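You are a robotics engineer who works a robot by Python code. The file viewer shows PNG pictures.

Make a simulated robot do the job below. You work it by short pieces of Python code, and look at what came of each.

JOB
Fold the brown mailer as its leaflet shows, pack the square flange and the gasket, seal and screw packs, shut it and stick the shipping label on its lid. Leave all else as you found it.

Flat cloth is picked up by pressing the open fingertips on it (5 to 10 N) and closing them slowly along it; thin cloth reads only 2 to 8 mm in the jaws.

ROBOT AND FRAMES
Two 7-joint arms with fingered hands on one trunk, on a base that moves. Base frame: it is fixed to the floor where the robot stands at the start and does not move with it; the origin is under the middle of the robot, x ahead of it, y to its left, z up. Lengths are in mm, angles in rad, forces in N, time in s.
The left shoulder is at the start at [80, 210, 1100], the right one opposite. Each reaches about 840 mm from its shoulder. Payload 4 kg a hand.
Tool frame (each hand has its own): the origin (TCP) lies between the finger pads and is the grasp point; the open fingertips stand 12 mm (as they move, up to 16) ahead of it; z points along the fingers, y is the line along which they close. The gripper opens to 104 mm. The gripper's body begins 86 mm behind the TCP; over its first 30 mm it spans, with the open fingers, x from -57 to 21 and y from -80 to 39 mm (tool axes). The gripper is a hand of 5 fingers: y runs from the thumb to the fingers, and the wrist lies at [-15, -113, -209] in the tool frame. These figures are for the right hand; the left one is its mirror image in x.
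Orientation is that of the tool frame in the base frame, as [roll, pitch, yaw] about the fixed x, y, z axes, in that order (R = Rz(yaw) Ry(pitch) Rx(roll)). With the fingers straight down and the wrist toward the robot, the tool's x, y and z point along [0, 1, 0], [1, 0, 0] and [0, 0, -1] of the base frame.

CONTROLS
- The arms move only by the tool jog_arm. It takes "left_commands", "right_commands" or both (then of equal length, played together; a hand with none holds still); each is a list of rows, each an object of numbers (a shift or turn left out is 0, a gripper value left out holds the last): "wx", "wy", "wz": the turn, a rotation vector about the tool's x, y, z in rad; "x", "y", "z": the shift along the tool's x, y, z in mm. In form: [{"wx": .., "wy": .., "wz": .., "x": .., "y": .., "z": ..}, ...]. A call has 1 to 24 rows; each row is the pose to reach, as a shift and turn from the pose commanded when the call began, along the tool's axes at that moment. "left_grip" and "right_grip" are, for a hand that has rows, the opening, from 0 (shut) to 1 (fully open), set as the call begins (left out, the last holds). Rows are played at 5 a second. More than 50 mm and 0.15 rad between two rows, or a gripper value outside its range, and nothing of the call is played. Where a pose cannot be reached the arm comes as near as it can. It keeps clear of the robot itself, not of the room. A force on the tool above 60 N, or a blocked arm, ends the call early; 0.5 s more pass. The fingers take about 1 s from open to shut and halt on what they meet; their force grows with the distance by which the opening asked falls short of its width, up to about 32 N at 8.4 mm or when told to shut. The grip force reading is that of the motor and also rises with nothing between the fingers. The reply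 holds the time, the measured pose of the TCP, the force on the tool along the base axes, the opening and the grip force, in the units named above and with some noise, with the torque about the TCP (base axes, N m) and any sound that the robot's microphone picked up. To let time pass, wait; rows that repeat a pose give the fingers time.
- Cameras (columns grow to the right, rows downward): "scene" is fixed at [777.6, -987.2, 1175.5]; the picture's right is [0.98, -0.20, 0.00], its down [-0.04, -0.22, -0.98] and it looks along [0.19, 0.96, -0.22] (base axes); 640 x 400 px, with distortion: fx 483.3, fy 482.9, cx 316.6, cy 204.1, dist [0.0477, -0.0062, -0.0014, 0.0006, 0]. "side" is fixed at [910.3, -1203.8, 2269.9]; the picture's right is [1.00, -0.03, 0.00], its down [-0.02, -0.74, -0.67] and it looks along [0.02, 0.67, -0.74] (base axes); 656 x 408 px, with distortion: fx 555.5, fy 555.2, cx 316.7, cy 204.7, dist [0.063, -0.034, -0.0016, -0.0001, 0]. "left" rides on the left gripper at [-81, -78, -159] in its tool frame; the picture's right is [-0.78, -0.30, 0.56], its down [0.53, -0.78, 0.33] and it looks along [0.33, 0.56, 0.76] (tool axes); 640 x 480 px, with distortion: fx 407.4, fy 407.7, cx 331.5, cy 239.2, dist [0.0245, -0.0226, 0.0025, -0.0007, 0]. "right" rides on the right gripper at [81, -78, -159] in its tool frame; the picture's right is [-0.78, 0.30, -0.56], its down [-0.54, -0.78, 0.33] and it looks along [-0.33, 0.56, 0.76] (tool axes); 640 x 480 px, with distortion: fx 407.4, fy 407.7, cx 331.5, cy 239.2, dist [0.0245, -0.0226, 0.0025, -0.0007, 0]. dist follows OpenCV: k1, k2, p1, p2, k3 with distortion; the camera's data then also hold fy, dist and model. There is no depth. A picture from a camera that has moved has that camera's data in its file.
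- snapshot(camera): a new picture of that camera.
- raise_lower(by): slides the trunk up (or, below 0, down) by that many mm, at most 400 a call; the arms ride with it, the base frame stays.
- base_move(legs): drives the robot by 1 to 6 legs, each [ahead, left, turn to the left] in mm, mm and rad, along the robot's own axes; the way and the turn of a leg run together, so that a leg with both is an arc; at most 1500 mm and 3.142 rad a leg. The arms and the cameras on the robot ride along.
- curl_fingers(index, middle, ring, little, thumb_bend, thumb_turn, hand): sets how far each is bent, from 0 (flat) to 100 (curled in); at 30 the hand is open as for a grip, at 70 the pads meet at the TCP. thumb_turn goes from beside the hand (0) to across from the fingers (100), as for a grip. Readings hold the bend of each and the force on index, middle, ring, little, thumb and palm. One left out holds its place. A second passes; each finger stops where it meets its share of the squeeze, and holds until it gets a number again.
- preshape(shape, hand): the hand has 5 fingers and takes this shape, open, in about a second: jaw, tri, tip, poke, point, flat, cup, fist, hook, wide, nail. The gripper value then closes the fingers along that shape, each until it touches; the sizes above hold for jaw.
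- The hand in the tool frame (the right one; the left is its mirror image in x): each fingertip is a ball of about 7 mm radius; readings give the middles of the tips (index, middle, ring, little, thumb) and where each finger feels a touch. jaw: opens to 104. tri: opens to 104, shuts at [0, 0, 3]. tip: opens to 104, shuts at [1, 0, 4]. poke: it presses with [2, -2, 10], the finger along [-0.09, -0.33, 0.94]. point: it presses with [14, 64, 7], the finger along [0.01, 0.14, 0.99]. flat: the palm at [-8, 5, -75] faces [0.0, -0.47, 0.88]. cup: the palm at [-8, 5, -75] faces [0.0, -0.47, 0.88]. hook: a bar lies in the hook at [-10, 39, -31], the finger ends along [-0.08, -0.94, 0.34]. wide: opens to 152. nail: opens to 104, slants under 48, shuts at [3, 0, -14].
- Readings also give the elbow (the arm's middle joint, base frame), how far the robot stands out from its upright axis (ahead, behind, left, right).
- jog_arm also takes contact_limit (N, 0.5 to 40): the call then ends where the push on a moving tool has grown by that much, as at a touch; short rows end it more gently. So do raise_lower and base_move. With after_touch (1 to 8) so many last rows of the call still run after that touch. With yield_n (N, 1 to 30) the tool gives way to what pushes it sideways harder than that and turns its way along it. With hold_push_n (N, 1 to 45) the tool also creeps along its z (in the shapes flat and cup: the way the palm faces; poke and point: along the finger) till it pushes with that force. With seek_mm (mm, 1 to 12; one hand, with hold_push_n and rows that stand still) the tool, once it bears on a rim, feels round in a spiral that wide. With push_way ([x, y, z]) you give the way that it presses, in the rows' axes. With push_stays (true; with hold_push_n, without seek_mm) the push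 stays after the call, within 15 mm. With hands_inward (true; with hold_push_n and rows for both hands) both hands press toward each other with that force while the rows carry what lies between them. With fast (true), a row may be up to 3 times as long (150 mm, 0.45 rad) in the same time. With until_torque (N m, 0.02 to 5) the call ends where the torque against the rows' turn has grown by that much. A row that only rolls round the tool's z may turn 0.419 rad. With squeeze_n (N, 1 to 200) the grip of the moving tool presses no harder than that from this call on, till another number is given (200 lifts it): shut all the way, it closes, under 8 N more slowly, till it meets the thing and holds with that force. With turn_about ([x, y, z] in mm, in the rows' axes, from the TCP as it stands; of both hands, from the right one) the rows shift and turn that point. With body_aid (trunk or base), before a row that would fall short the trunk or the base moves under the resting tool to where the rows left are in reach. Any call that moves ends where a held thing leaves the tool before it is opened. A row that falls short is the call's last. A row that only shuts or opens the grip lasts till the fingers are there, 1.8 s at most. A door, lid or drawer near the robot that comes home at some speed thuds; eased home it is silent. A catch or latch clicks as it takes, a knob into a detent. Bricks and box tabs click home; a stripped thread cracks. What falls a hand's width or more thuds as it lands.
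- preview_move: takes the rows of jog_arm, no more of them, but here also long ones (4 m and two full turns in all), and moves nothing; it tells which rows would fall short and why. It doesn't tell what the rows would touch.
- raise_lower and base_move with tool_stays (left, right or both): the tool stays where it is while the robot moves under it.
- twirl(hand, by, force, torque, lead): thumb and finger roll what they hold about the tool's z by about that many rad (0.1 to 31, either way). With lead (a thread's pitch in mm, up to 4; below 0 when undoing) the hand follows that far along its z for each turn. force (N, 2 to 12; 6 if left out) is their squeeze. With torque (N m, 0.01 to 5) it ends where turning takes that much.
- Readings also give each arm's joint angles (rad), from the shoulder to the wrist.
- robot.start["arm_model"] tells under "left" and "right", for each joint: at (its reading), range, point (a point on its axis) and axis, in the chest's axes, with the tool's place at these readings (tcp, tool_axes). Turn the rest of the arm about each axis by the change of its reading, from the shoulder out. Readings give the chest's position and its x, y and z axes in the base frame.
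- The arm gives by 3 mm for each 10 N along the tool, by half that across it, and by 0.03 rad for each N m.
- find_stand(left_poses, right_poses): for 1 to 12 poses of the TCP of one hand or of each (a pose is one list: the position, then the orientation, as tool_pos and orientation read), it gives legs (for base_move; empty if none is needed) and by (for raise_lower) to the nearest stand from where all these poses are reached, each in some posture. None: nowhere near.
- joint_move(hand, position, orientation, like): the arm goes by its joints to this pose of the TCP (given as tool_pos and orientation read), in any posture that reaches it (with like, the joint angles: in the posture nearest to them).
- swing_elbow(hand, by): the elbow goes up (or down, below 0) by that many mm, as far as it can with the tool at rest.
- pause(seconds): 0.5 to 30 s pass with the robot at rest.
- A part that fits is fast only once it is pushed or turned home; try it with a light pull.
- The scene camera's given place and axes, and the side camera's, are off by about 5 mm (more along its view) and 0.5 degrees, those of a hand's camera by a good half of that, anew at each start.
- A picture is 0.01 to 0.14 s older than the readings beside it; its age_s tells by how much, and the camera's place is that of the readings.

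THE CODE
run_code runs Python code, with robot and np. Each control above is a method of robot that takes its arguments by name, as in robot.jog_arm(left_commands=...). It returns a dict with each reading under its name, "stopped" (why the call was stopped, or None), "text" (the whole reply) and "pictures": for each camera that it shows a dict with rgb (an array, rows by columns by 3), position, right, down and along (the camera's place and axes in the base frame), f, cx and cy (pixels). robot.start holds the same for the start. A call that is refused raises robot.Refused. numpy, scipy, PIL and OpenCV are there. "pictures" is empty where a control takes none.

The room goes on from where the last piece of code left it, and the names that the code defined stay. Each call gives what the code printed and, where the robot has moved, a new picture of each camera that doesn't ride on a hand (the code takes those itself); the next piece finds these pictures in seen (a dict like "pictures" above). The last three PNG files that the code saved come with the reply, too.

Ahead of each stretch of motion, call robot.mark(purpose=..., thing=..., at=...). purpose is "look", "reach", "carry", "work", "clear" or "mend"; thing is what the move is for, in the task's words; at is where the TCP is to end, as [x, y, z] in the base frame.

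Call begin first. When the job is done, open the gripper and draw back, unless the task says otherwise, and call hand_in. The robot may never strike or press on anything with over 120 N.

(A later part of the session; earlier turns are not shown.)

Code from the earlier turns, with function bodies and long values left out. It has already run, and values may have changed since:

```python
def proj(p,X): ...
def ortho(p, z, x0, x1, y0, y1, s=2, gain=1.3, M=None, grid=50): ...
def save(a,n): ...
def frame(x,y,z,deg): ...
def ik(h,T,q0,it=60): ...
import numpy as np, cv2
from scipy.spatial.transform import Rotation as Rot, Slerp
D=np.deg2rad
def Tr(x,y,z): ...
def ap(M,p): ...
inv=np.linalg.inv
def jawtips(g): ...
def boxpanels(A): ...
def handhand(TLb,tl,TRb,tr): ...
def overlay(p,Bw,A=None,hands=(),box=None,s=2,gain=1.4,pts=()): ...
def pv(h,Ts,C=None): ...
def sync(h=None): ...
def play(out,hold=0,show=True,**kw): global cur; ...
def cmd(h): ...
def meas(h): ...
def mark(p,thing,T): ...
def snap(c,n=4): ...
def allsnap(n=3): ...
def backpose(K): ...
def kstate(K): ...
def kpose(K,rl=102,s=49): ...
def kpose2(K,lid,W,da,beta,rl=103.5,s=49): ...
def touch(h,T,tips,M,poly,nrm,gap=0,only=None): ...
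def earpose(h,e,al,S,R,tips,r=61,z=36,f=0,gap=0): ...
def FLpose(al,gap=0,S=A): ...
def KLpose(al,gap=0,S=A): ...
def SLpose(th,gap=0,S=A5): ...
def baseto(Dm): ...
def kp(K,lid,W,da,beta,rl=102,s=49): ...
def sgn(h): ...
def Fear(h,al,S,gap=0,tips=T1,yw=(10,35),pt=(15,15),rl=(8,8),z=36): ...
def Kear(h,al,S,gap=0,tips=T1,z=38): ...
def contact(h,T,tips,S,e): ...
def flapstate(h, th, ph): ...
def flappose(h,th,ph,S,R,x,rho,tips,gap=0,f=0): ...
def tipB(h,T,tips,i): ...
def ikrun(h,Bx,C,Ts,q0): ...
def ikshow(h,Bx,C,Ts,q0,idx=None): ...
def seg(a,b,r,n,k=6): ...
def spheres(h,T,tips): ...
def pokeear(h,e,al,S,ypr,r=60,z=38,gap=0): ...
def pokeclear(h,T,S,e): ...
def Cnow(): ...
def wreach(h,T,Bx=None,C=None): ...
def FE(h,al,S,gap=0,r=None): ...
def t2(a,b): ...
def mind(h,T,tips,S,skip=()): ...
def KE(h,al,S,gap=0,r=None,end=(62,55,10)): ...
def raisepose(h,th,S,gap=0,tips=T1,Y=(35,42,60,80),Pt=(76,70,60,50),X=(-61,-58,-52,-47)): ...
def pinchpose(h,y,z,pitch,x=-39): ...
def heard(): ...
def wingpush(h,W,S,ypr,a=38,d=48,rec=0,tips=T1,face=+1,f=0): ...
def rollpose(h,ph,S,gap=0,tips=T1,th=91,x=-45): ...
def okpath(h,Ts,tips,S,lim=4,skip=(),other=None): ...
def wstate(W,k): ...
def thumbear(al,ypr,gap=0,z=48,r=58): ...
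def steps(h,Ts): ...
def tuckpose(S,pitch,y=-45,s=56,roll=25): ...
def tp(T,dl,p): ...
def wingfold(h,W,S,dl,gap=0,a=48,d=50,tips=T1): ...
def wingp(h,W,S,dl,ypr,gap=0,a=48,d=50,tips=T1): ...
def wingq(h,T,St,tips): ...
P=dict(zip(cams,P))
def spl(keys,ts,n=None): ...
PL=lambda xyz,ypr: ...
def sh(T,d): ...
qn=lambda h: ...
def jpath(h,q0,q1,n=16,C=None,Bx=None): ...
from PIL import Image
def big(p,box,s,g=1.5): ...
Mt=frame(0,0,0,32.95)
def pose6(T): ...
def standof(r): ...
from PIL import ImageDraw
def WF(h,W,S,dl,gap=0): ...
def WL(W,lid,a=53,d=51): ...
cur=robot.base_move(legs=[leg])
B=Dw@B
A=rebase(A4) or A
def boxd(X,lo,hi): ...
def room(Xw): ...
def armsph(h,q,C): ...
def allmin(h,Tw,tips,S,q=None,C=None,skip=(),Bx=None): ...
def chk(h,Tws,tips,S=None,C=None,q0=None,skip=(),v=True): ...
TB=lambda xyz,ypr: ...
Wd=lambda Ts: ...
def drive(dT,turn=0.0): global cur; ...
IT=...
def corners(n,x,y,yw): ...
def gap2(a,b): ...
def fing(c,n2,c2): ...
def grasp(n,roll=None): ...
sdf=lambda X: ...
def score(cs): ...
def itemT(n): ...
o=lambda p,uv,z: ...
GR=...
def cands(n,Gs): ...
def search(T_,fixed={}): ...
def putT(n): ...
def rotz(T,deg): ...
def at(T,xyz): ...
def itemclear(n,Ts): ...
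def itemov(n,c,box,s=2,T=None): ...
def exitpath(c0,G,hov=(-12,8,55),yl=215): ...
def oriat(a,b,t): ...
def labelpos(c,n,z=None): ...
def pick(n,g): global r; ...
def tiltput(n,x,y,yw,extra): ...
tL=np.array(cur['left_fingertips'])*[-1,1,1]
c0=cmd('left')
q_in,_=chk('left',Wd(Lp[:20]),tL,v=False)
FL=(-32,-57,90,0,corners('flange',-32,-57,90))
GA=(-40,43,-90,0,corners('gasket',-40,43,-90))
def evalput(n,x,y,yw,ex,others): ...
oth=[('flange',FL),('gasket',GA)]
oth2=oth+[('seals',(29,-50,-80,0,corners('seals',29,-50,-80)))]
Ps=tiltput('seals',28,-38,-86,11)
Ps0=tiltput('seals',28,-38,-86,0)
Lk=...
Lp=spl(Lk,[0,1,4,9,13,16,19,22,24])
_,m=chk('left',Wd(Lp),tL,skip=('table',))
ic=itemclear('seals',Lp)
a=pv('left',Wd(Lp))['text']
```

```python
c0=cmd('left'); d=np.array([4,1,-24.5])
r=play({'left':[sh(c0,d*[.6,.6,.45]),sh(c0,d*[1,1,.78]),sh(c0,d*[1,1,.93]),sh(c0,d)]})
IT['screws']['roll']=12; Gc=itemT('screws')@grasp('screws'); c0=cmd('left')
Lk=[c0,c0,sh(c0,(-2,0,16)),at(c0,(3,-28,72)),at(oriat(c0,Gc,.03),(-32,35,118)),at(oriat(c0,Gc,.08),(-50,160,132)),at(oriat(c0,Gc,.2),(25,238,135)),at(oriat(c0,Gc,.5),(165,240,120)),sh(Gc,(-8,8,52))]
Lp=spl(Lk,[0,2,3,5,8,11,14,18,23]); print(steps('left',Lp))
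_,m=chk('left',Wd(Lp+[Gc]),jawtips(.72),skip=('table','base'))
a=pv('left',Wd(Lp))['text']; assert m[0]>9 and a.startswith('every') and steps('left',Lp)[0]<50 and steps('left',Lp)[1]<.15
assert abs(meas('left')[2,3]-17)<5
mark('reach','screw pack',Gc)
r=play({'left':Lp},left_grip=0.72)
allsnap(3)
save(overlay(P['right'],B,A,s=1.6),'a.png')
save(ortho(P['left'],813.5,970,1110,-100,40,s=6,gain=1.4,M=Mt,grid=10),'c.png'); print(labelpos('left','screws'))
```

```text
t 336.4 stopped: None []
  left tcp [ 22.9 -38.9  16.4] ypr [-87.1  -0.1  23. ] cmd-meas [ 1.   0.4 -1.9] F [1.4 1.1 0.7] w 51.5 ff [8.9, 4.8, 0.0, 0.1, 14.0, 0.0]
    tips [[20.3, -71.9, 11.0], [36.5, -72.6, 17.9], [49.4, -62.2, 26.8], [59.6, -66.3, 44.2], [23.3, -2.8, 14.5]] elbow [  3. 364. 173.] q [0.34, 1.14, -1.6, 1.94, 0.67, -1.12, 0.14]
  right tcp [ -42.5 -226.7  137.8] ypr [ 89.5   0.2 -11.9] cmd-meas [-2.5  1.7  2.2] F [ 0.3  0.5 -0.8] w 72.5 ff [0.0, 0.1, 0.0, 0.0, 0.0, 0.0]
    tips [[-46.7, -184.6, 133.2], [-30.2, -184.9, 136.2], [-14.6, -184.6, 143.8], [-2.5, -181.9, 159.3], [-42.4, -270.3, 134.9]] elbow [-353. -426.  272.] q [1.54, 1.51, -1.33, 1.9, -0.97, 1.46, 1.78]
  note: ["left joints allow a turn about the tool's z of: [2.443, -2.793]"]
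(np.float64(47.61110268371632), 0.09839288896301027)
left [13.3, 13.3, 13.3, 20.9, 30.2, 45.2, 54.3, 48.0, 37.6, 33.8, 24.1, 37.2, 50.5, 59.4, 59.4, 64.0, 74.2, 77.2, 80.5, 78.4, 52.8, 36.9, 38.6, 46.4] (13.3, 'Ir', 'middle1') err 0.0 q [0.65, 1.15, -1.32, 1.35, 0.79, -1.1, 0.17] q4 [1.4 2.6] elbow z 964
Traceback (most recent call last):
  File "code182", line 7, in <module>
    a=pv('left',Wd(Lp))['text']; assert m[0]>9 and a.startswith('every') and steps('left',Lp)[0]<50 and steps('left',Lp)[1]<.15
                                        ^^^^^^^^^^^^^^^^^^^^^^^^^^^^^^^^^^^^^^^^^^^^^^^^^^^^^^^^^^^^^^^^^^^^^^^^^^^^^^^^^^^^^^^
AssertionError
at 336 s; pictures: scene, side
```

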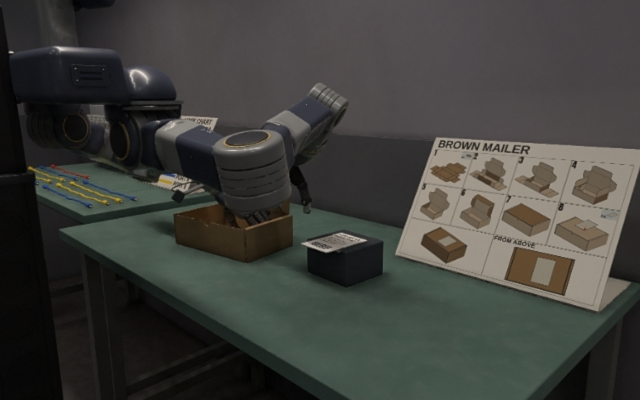

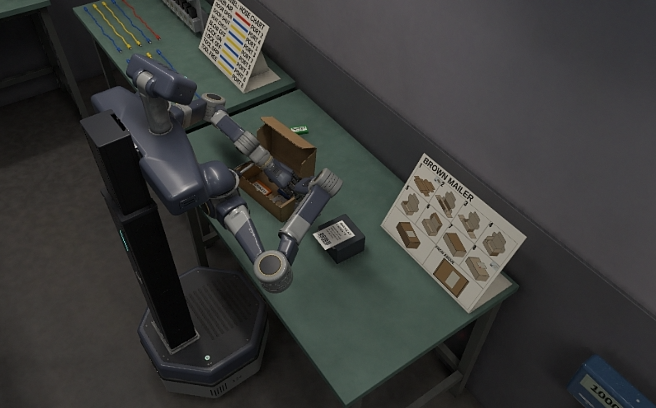

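```python
print(a[:200])
Lk=[c0,c0,sh(c0,(-2,0,16)),PL((1,-28,72),(-87,0,20)),PL((-32,35,118),(-87,0,13)),PL((-50,160,132),(-85,0,9)),PL((25,236,135),(-76,0,9)),PL((165,240,120),(-58,0,10)),sh(Gc,(-8,8,52))]
Lp=spl(Lk,[0,2,3,5,8,11,14,18,23]); print(steps('left',Lp))
_,m=chk('left',Wd(Lp+[Gc]),jawtips(.72),skip=('table','base'))
a=pv('left',Wd(Lp))['text']; print(a[:100]); assert m[0]>9 and a.startswith('every') and steps('left',Lp)[0]<50 and steps('left',Lp)[1]<.15
mark('reach','screw pack',Gc)
r=play({'left':Lp},left_grip=0.72)
allsnap(3)
save(overlay(P['right'],B,A,s=1.6),'a.png')
save(ortho(P['left'],813.5,970,1110,-100,40,s=6,gain=1.4,M=Mt,grid=10),'c.png'); print(labelpos('left','screws'))
```

```text
left hand would fall short: row 11, 12, 13 (row 11: the arm would meet the robot's body; short by 38.0 mm and 0.017 rad; another posture of the arm reaches the last pose; with body_aid the robot looks
(np.float64(47.727941715993914), 0.09246514899814241)
left [13.3, 13.3, 13.3, 21.1, 30.3, 38.2, 41.2, 42.9, 37.5, 24.9, 18.7, 33.5, 47.2, 58.6, 59.8, 66.1, 76.8, 80.7, 84.1, 81.7, 56.7, 40.0, 38.6, 46.4] (13.3, 'Ir', 'middle1') err 0.0 q [0.65, 1.16, -1.33, 1.35, 0.8, -1.1, 0.18] q4 [1.4 2.4] elbow z 967
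every row is in reach
left fingertips at the last pose, as now bent (base frame): [[912.0, 539.0, 85
t 342.3 stopped: None []
  left tcp [279.1 197.7  63.7] ypr [-31.7  -0.3  11.9] cmd-meas [-0.7  0.5 -1.2] F [ 0.1 -0.1  0.2] w 74.2 ff [0.1, 0.0, 0.0, 0.0, 0.0, 0.1]
    tips [[314.5, 169.6, 57.8], [323.3, 184.6, 61.8], [331.8, 196.8, 68.3], [337.2, 207.5, 84.5], [240.2, 221.9, 61.1]] elbow [-27. 449. 192.] q [0.67, 1.23, -1.24, 1.44, 0.86, -1.24, 0.16]
  right tcp [ -42.3 -226.6  137.8] ypr [ 89.5   0.2 -11.9] cmd-meas [-2.7  1.6  2.2] F [-0.9 -0.8  0.2] w 72.5 ff [0.0, 0.0, 0.1, 0.0, 0.0, 0.1]
    tips [[-46.6, -184.4, 133.2], [-30.1, -184.8, 136.2], [-14.5, -184.4, 143.8], [-2.4, -181.7, 159.3], [-42.2, -270.2, 134.9]] elbow [-354. -425.  276.] q [1.54, 1.51, -1.33, 1.9, -0.97, 1.46, 1.78]
  note: ["left joints allow a turn about the tool's z of: [1.745, -2.618]"]
[1039.1  -29.7   46.2   73.3   67.1]
at 342 s; pictures: scene, side, a.png, c.png
```

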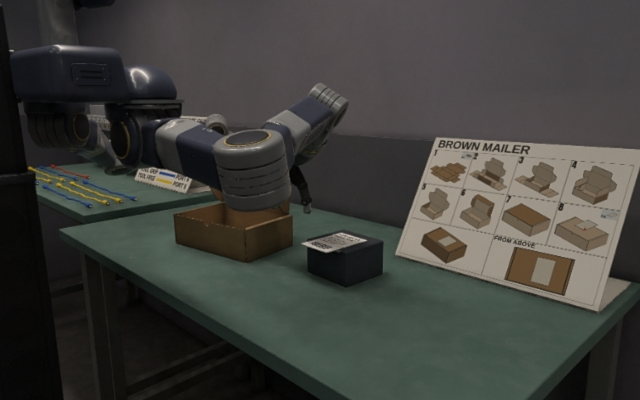

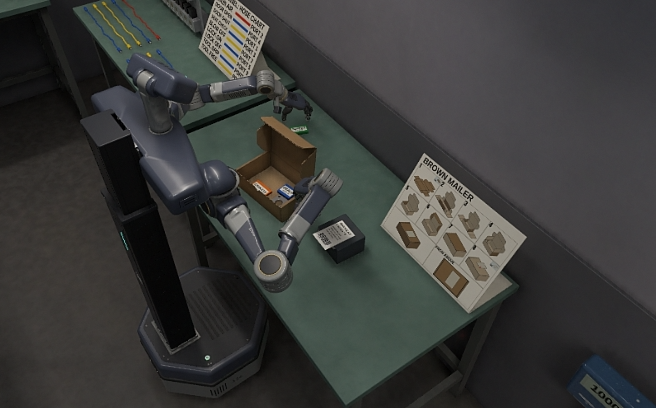

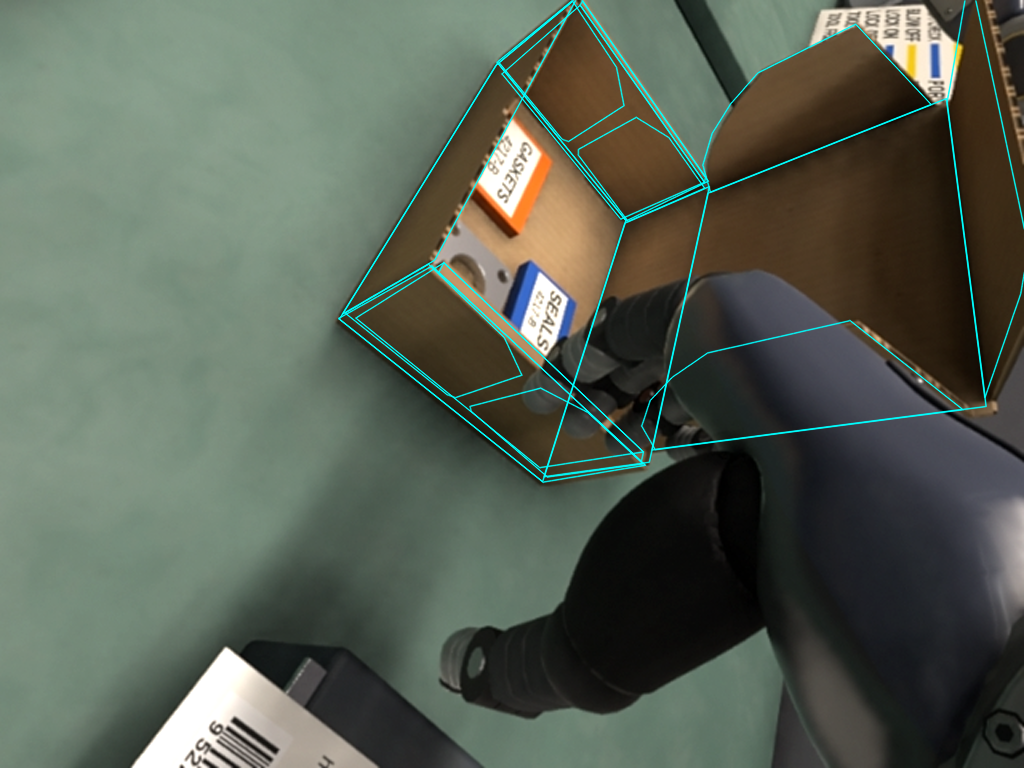

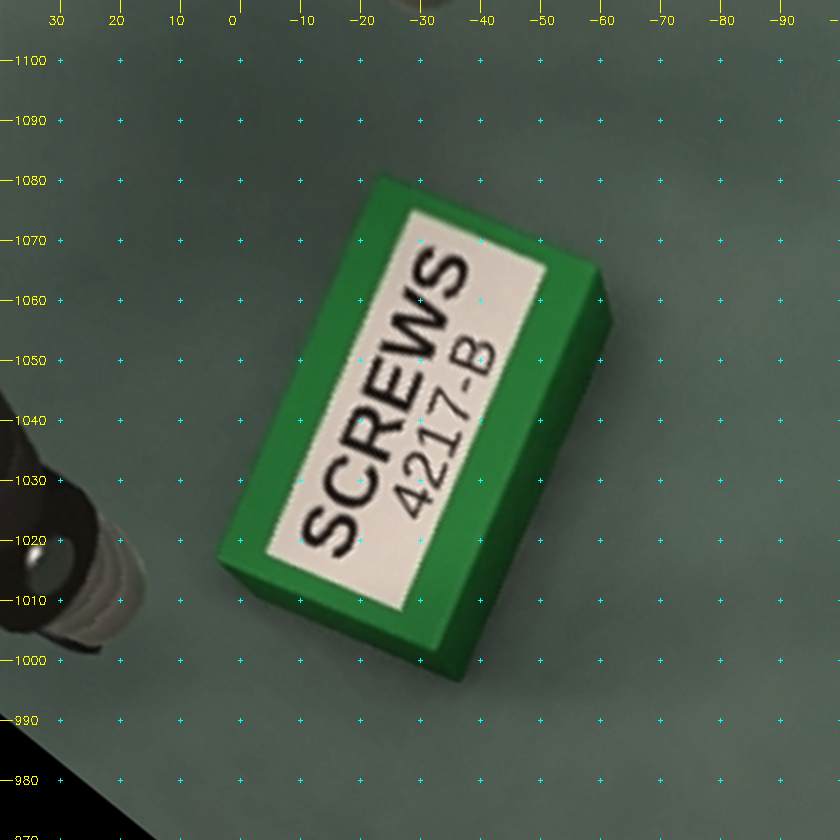

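```python
IT['screws'].update(c=(1041.5,-28),yaw=-22.7,L=70,W=39,H=13)
def pick(n,g,up=2.8):
    global r
    sync('left'); G_=sh(itemT(n)@grasp(n),(0,0,up)); c0=cmd('left')
    Lp=spl([c0,sh(G_,(0,0,24)),sh(G_,(0,0,7)),G_],[0,2,3,4])
    _,m=chk('left',Wd(Lp),jawtips(g),skip=('table',)); assert m[0]>12
    r=play({'left':Lp},left_grip=g)
    print(np.round(ap(inv(itemT(n))@meas('left'),np.array(cur['left_fingertips'])),1).tolist())
    P['left']=snap('left',2); lp=labelpos('left',n); print(lp)
    return lp is not None and np.hypot(*(lp[:2]-IT[n]['c']))<9
ok=pick('screws',0.9)
tz=ap(inv(itemT('screws'))@meas('left'),np.array(cur['left_fingertips']))[:,2].min()
if ok:
    dz=float(np.clip(9.8-tz,-2.5,2.5)); print('dz',dz)
    r=play({'left':[sh(cmd('left'),(0,0,dz))]*4},left_grip=0,squeeze_n=15)
    P['left']=snap('left',2)
save(big(P['left'],(200,160,520,480),3,1.5),'a.png'); save(ortho(P['left'],813.5,970,1110,-100,40,s=6,gain=1.4,M=Mt,grid=10),'b.png')
save(ortho(P['right'],12,-90,90,-130,130,s=4,gain=1.6,M=B,grid=10),'c.png')
```

```text
left [44.7, 47.2, 48.3, 48.7] (44.7, 'Wl', 'cam') err 0.0 q [0.65, 1.14, -1.3, 1.35, 0.78, -1.11, 0.16] q4 [1.4 1.4] elbow z 969
t 343.4 stopped: None []
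  left tcp [285.3 196.2  13. ] ypr [-31.1   0.2  12.1] cmd-meas [ 2.7 -2.9  0.3] F [-0.4  0.   0.1] w 92.8 ff [0.0, 0.1, 0.0, 0.0, 0.0, 0.0]
    tips [[328.4, 163.4, 8.2], [337.6, 178.5, 11.4], [345.8, 191.8, 18.0], [348.3, 202.5, 38.5], [239.1, 224.4, 10.3]] elbow [-34. 443. 166.] q [0.66, 1.14, -1.31, 1.38, 0.78, -1.12, 0.18]
  right tcp [ -42.4 -226.3  137.9] ypr [ 89.5   0.2 -11.9] cmd-meas [-2.6  1.3  2.1] F [-0.1 -0.   0. ] w 72.5 ff [0.0, 0.1, 0.0, 0.0, 0.0, 0.1]
    tips [[-46.6, -184.1, 133.3], [-30.1, -184.5, 136.3], [-14.5, -184.2, 143.9], [-2.4, -181.4, 159.4], [-42.3, -269.9, 135.0]] elbow [-353. -428.  275.] q [1.54, 1.51, -1.33, 1.9, -0.97, 1.46, 1.78]
  note: ["left joints allow a turn about the tool's z of: [1.571, -2.443]"]
[[50.0, -7.6, 9.7], [50.1, 10.2, 12.9], [50.2, 25.7, 19.5], [46.8, 36.2, 40.0], [-57.9, -1.8, 11.8]]
[1039.5  -32.3   46.9   71.    66.5]
dz 0.13796823737893504
t 345.8 stopped: None []
  left tcp [284.9 196.   13.1] ypr [-31.1   0.2  12.1] cmd-meas [ 3.  -2.7  0.3] F [ 0.3 -0.1  1.8] w 64.1 ff [8.9, 4.6, 0.0, 0.0, 13.4, 0.0]
    tips [[317.2, 171.1, 7.9], [325.1, 185.4, 12.0], [328.7, 202.7, 17.9], [335.3, 210.7, 33.6], [250.9, 216.9, 10.4]] elbow [-34. 443. 166.] q [0.66, 1.14, -1.31, 1.38, 0.77, -1.12, 0.18]
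  right tcp [ -42.5 -226.5  137.8] ypr [ 89.5   0.2 -11.9] cmd-meas [-2.5  1.5  2.2] F [-0.4  0.1  0. ] w 72.5 ff [0.1, 0.0, 0.0, 0.1, 0.0, 0.0]
    tips [[-46.7, -184.3, 133.2], [-30.2, -184.7, 136.2], [-14.6, -184.3, 143.8], [-2.6, -181.6, 159.3], [-42.4, -270.0, 134.9]] elbow [-353. -428.  275.] q [1.54, 1.51, -1.33, 1.9, -0.97, 1.46, 1.78]
  note: ["left joints allow a turn about the tool's z of: [1.571, -2.443]"]
at 346 s; pictures: scene, side, a.png, b.png, c.png
```

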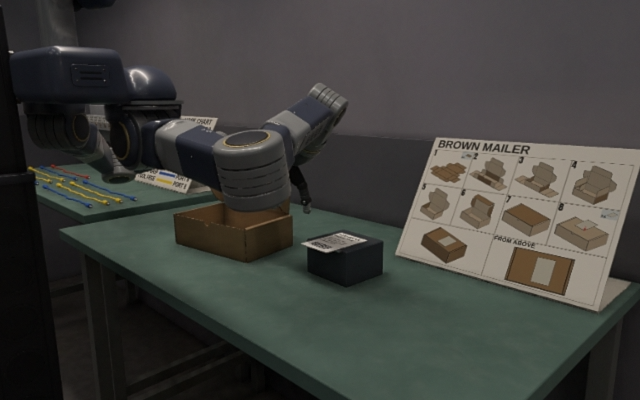

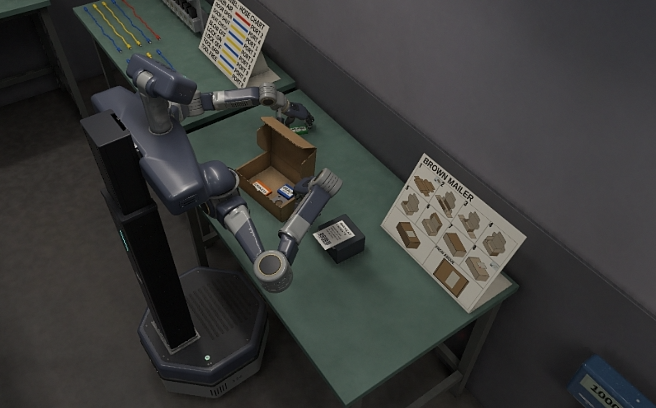

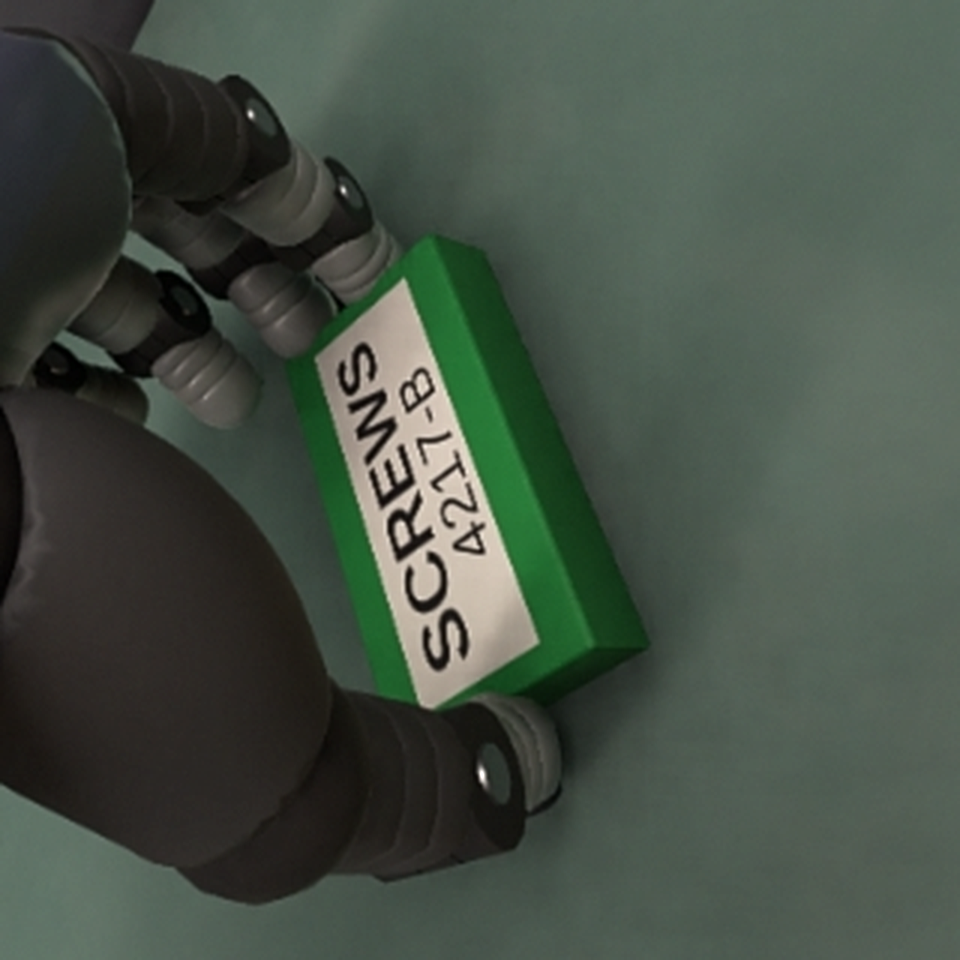

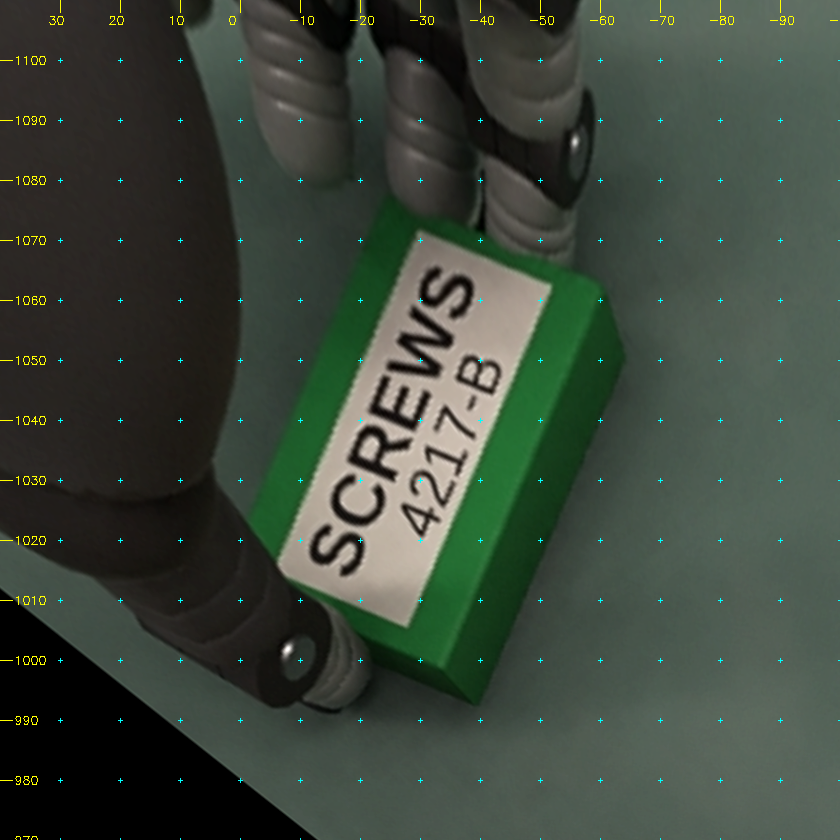

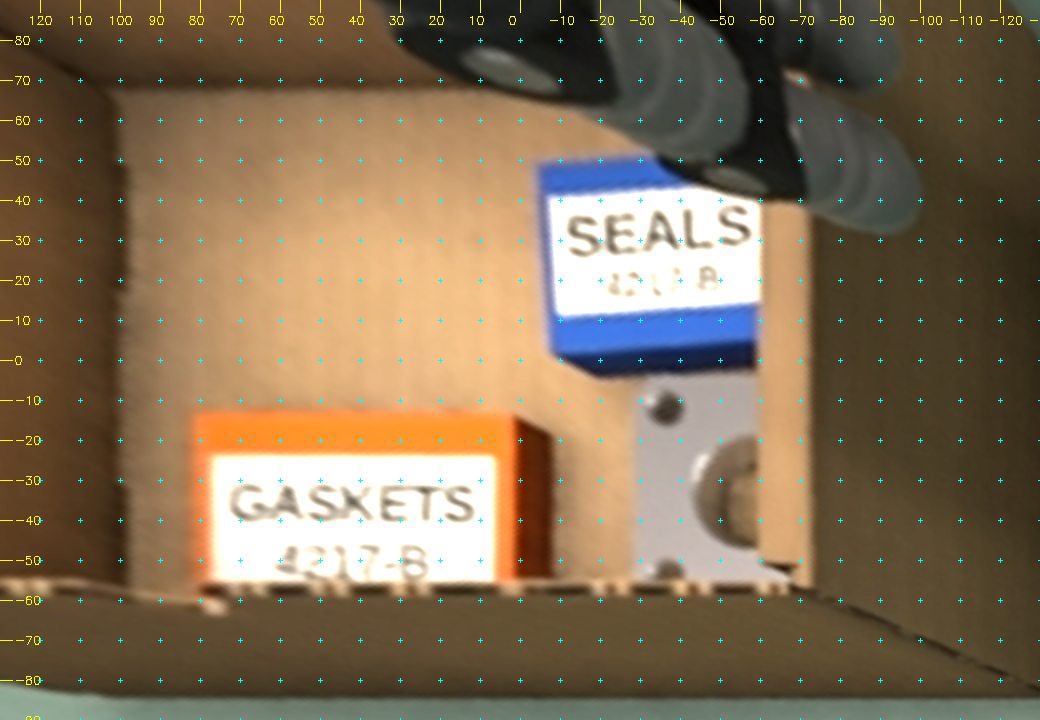

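```python
GR['screws']=inv(inv(B)@Mt@frame(1038.5,-29.3,800.8,-22.5))@meas('left'); print(np.round(GR['screws'][:3,3],1))
sync('left'); tL=np.array(cur['left_fingertips'])*[-1,1,1]; c0=cmd('left')
oth2=oth+[('seals',(26,-36,-87,0,corners('seals',26,-36,-87)))]
print(evalput('screws',15,52,-86,9,oth2),evalput('screws',15,52,-86,6,oth2))
Ps=tiltput('screws',15,52,-86,7)
Lk=[c0,sh(c0,(-3,2,22)),PL((235,228,88),(-42,0,11)),PL((130,240,122),(-63,0,10)),PL((15,228,135),(-78,0,9)),PL((-48,150,130),(-85,0,9)),PL((-35,70,112),(-86,0,12)),PL((-6,52,70),(-86,0,17)),sh(Ps,(-2,0,22))]
Lp=spl(Lk,[0,1,4,7,10,13,16,18,20]); print(steps('left',Lp))
_,m=chk('left',Wd(Lp),tL,skip=('table',)); ic=itemclear('screws',Lp); print(ic)
a=pv('left',Wd(Lp+[Ps]))['text']; print(a[:200]); assert m[0]>11 and min(ic)>15 and a.startswith('every') and steps('left',Lp)[0]<50 and steps('left',Lp)[1]<.15
mark('carry','screw pack',Ps)
r=play({'left':Lp})
allsnap(3)
save(overlay(P['right'],B,A,s=1.6),'a.png'); save(itemov('screws','left',(200,160,520,480),3),'c.png')
```

```text
[-1.7  0.1 13.8]
((4.5, 'Il', 'thumb3'), np.float64(5.8), np.float64(5.7), 15) ((4.5, 'Il', 'thumb3'), np.float64(5.8), np.float64(5.7), 15)
(np.float64(41.71115290883263), 0.12230993498821259)
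left [42.9, 41.0, 47.6, 61.5, 80.9, 77.9, 74.1, 66.3, 57.5, 51.9, 39.2, 28.9, 16.6, 22.6, 29.9, 26.1, 17.8, 19.3, 16.2, 10.4] (10.4, 'Wl', 'palm') err 0.0 q [0.72, 1.11, -1.6, 2.16, 0.87, -1.14, -0.06] q4 [1.4 2.4] elbow z 966
[130, 140, 159, 160, 146, 118, 94, 81, 80, 78, 67, 48, 38, 35, 30, 26, 27, 32, 32, 31]
every row is in reach
left fingertips at the last pose, as now bent (base frame): [[805.0, 222.0, 811.0], [816.0, 233.0, 816.0], [822.0, 248.0, 825.0], [830.0, 253.0, 842.0], [751.0, 282.0, 813.0]]
Traceback (most recent call last):
  File "code185", line 9, in <module>
    a=pv('left',Wd(Lp+[Ps]))['text']; print(a[:200]); assert m[0]>11 and min(ic)>15 and a.startswith('every') and steps('left',Lp)[0]<50 and steps('left',Lp)[1]<.15
                                                             ^^^^^^^^^^^^^^^^^^^^^^^^^^^^^^^^^^^^^^^^^^^^^^^^^^^^^^^^^^^^^^^^^^^^^^^^^^^^^^^^^^^^^^^^^^^^^^^^^^^^^^^
AssertionError
at 346 s; pictures: scene, side
```

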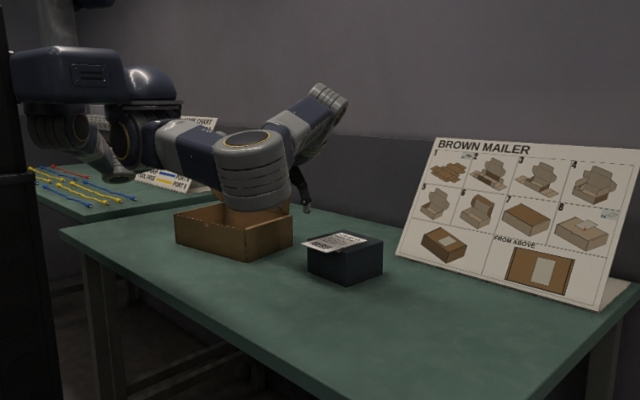

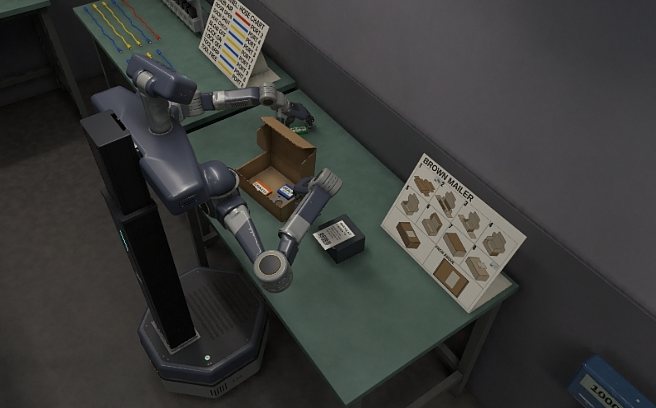

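```python
print(evalput('screws',15,49,-86,10,oth2))
Ps=tiltput('screws',15,49,-86,10)
Lk[-3:]=[PL((-35,68,112),(-86,0,13)),PL((-6,49,70),(-86,0,19)),sh(Ps,(-3,0,22))]; Lk[5]=PL((-51,150,130),(-85,0,8))
Lp=spl(Lk,[0,1,4,7,10,13,16,18,20])
_,m=chk('left',Wd(Lp+[Ps]),tL,skip=('table','base')); ic=itemclear('screws',Lp)
a=pv('left',Wd(Lp+[Ps]))['text']; print(a[:200]); assert m[0]>11 and min(ic)>15 and a.startswith('every') and steps('left',Lp)[0]<50 and steps('left',Lp)[1]<.15
mark('carry','screw pack',Ps)
r=play({'left':Lp})
allsnap(3)
save(overlay(P['right'],B,A,s=1.6),'a.png'); save(itemov('screws','left',(200,160,520,480),3),'c.png'); print(np.round(Ps[:3,3],1))
```

```text
((7.5, 'Il', 'thumb3'), np.float64(5.6), np.float64(2.7), 18)
left [42.9, 41.0, 47.6, 61.5, 80.9, 77.9, 74.1, 66.4, 57.5, 51.9, 39.7, 30.3, 19.2, 24.4, 32.2, 26.7, 20.1, 22.3, 21.7, 18.8, 17.2] (17.2, 'Wl', 'flange') err 0.0 q [0.74, 1.07, -1.71, 2.16, 0.72, -1.09, -0.04] q4 [1.4 2.4] elbow z 958
every row is in reach
left fingertips at the last pose, as now bent (base frame): [[806.0, 220.0, 811.0], [817.0, 231.0, 817.0], [823.0, 245.0, 826.0], [830.0, 250.0, 844.0], [753.0, 279.0, 814.0]]
t 350.3 stopped: None []
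  left tcp [ 9.6 48.9 36.9] ypr [-86.    0.3  22.1] cmd-meas [-0.1  1.6  1.2] F [-0.3 -0.3 -0.8] w 64.1 ff [9.0, 4.6, 0.0, 0.2, 13.5, 0.0]
    tips [[8.8, 8.4, 31.0], [24.1, 10.1, 37.9], [39.0, 16.9, 46.6], [46.6, 16.0, 63.8], [7.7, 88.9, 34.2]] elbow [-45. 453. 165.] q [0.7, 1.11, -1.63, 2.19, 0.76, -1.15, -0.01]
  right tcp [ -42.5 -226.6  137.8] ypr [ 89.5   0.2 -11.9] cmd-meas [-2.5  1.6  2.2] F [-0.3  0.4 -0.2] w 72.5 ff [0.1, 0.1, 0.1, 0.0, 0.1, 0.1]
    tips [[-46.7, -184.4, 133.2], [-30.2, -184.8, 136.2], [-14.6, -184.5, 143.8], [-2.5, -181.7, 159.3], [-42.4, -270.2, 134.9]] elbow [-353. -427.  273.] q [1.54, 1.51, -1.33, 1.9, -0.97, 1.46, 1.78]
  note: ["left joints allow a turn about the tool's z of: [3.665, -1.745]"]
[12.5 50.5 16.1]
at 350 s; pictures: scene, side, a.png, c.png
```

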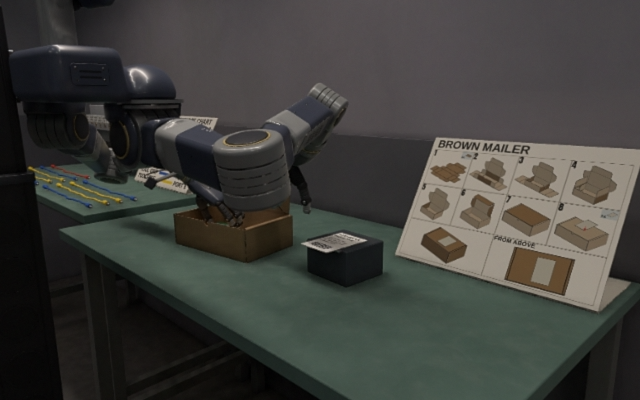

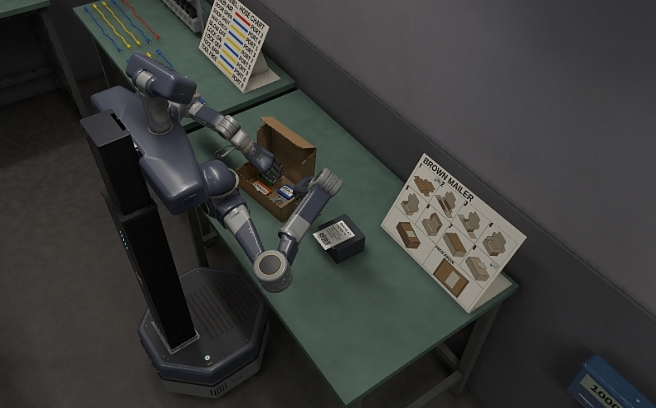

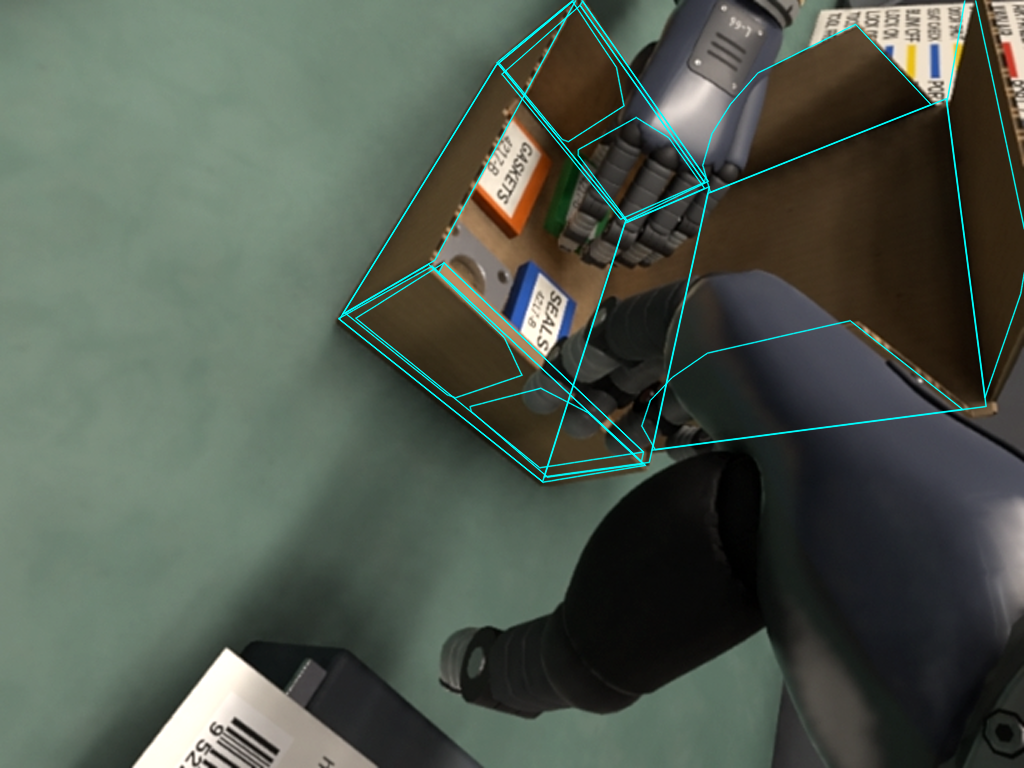

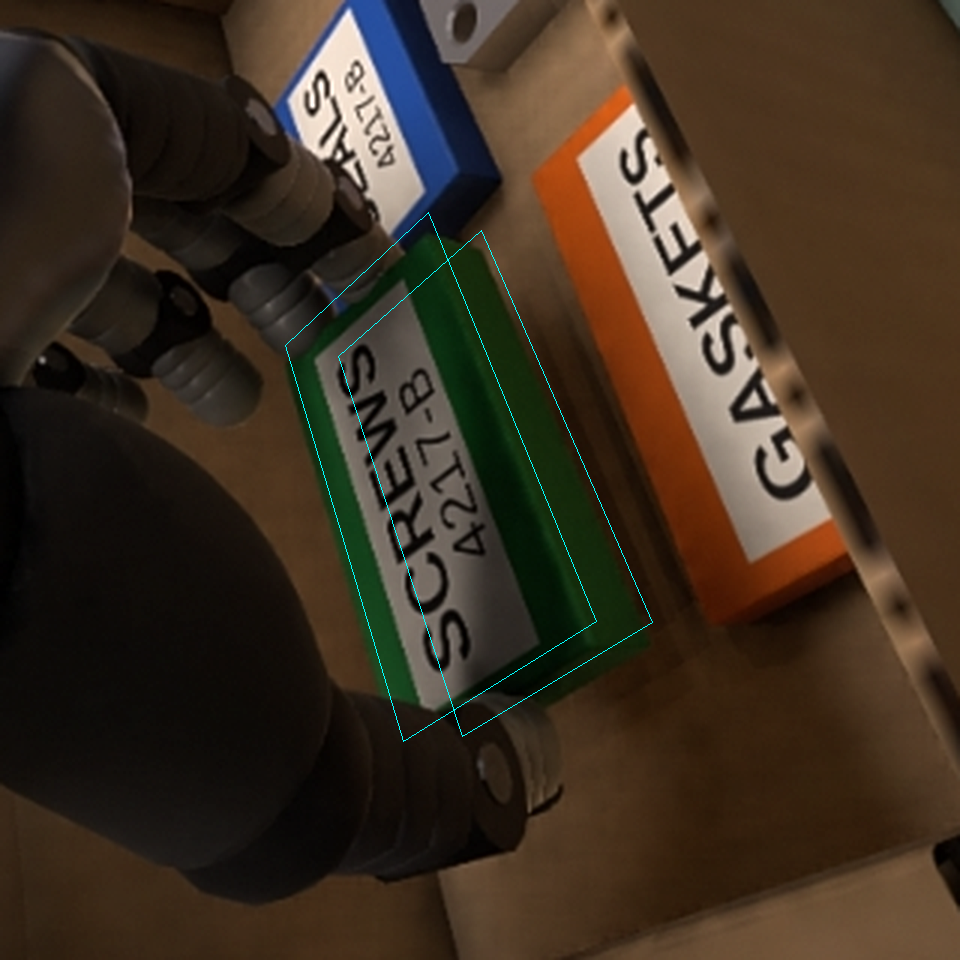

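```python
c0=cmd('left'); d=np.array([3.5,2,-20.3])
r=play({'left':[sh(c0,d*[.6,.6,.45]),sh(c0,d*[1,1,.78]),sh(c0,d*[1,1,.93]),sh(c0,d)]})
allsnap(4)
def edges(p,S,names,box,s,g=1.6,Bx=None):
    Bx=B if Bx is None else Bx
    im=Image.fromarray(big(p,box,s,g)); dr=ImageDraw.Draw(im)
    for nm,col in names:
        M,poly=boxpanels(S if not isinstance(nm,tuple) else {**S,nm[0]:nm[1]})[nm if not isinstance(nm,tuple) else nm[0]]
        X=ap(Bx@M,np.c_[np.vstack([poly,poly[:1]])[:,:2],np.zeros(len(poly)+1)])
        uv=(np.array(proj(p,X))+.5-np.array(box[:2]))*s; dr.line([tuple(u) for u in uv],fill=col)
    return np.array(im)
cy,ye,mg=(0,255,255),(255,255,0),(255,0,255)
save(edges(P['left'],A,[(('Wr',82),ye),(('Wr',90),cy),('lid',mg),('Ir',mg)],(0,0,400,300),3),'a.png')
save(edges(P['right'],A,[(('Wr',82),ye),(('Wr',90),cy),('lid',mg),('Wl',mg),('tuck',mg)],(400,0,640,300),3.5 and 3),'b.png')
save(edges(P['side'],A,[(('Wr',82),ye),(('Wr',90),cy),('lid',mg),('tuck',mg)],(250,105,330,195),11),'c.png')
```

```text
t 351.4 stopped: None []
  left tcp [15.1 50.8 16.8] ypr [-85.9   0.3  21.9] cmd-meas [-2.1  1.8  1. ] F [ 0.6 -0.2  1.5] w 64.8 ff [8.9, 4.5, 0.1, 0.0, 13.0, 0.1]
    tips [[14.4, 10.2, 10.9], [29.7, 11.9, 17.7], [44.6, 18.8, 26.4], [52.2, 17.9, 43.6], [13.1, 90.7, 14.1]] elbow [-55. 455. 152.] q [0.74, 1.06, -1.7, 2.16, 0.72, -1.09, -0.04]
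  right tcp [ -42.6 -226.6  137.8] ypr [ 89.5   0.2 -11.9] cmd-meas [-2.4  1.6  2.2] F [-0.2 -0.2  0.4] w 72.5 ff [0.0, 0.0, 0.1, 0.0, 0.0, 0.0]
    tips [[-46.9, -184.4, 133.2], [-30.3, -184.8, 136.2], [-14.8, -184.5, 143.8], [-2.7, -181.7, 159.3], [-42.5, -270.2, 134.9]] elbow [-353. -427.  273.] q [1.54, 1.51, -1.33, 1.9, -0.97, 1.46, 1.78]
  note: ["left joints allow a turn about the tool's z of: [3.665, -1.92]"]
at 351 s; pictures: scene, side, a.png, b.png, c.png
```

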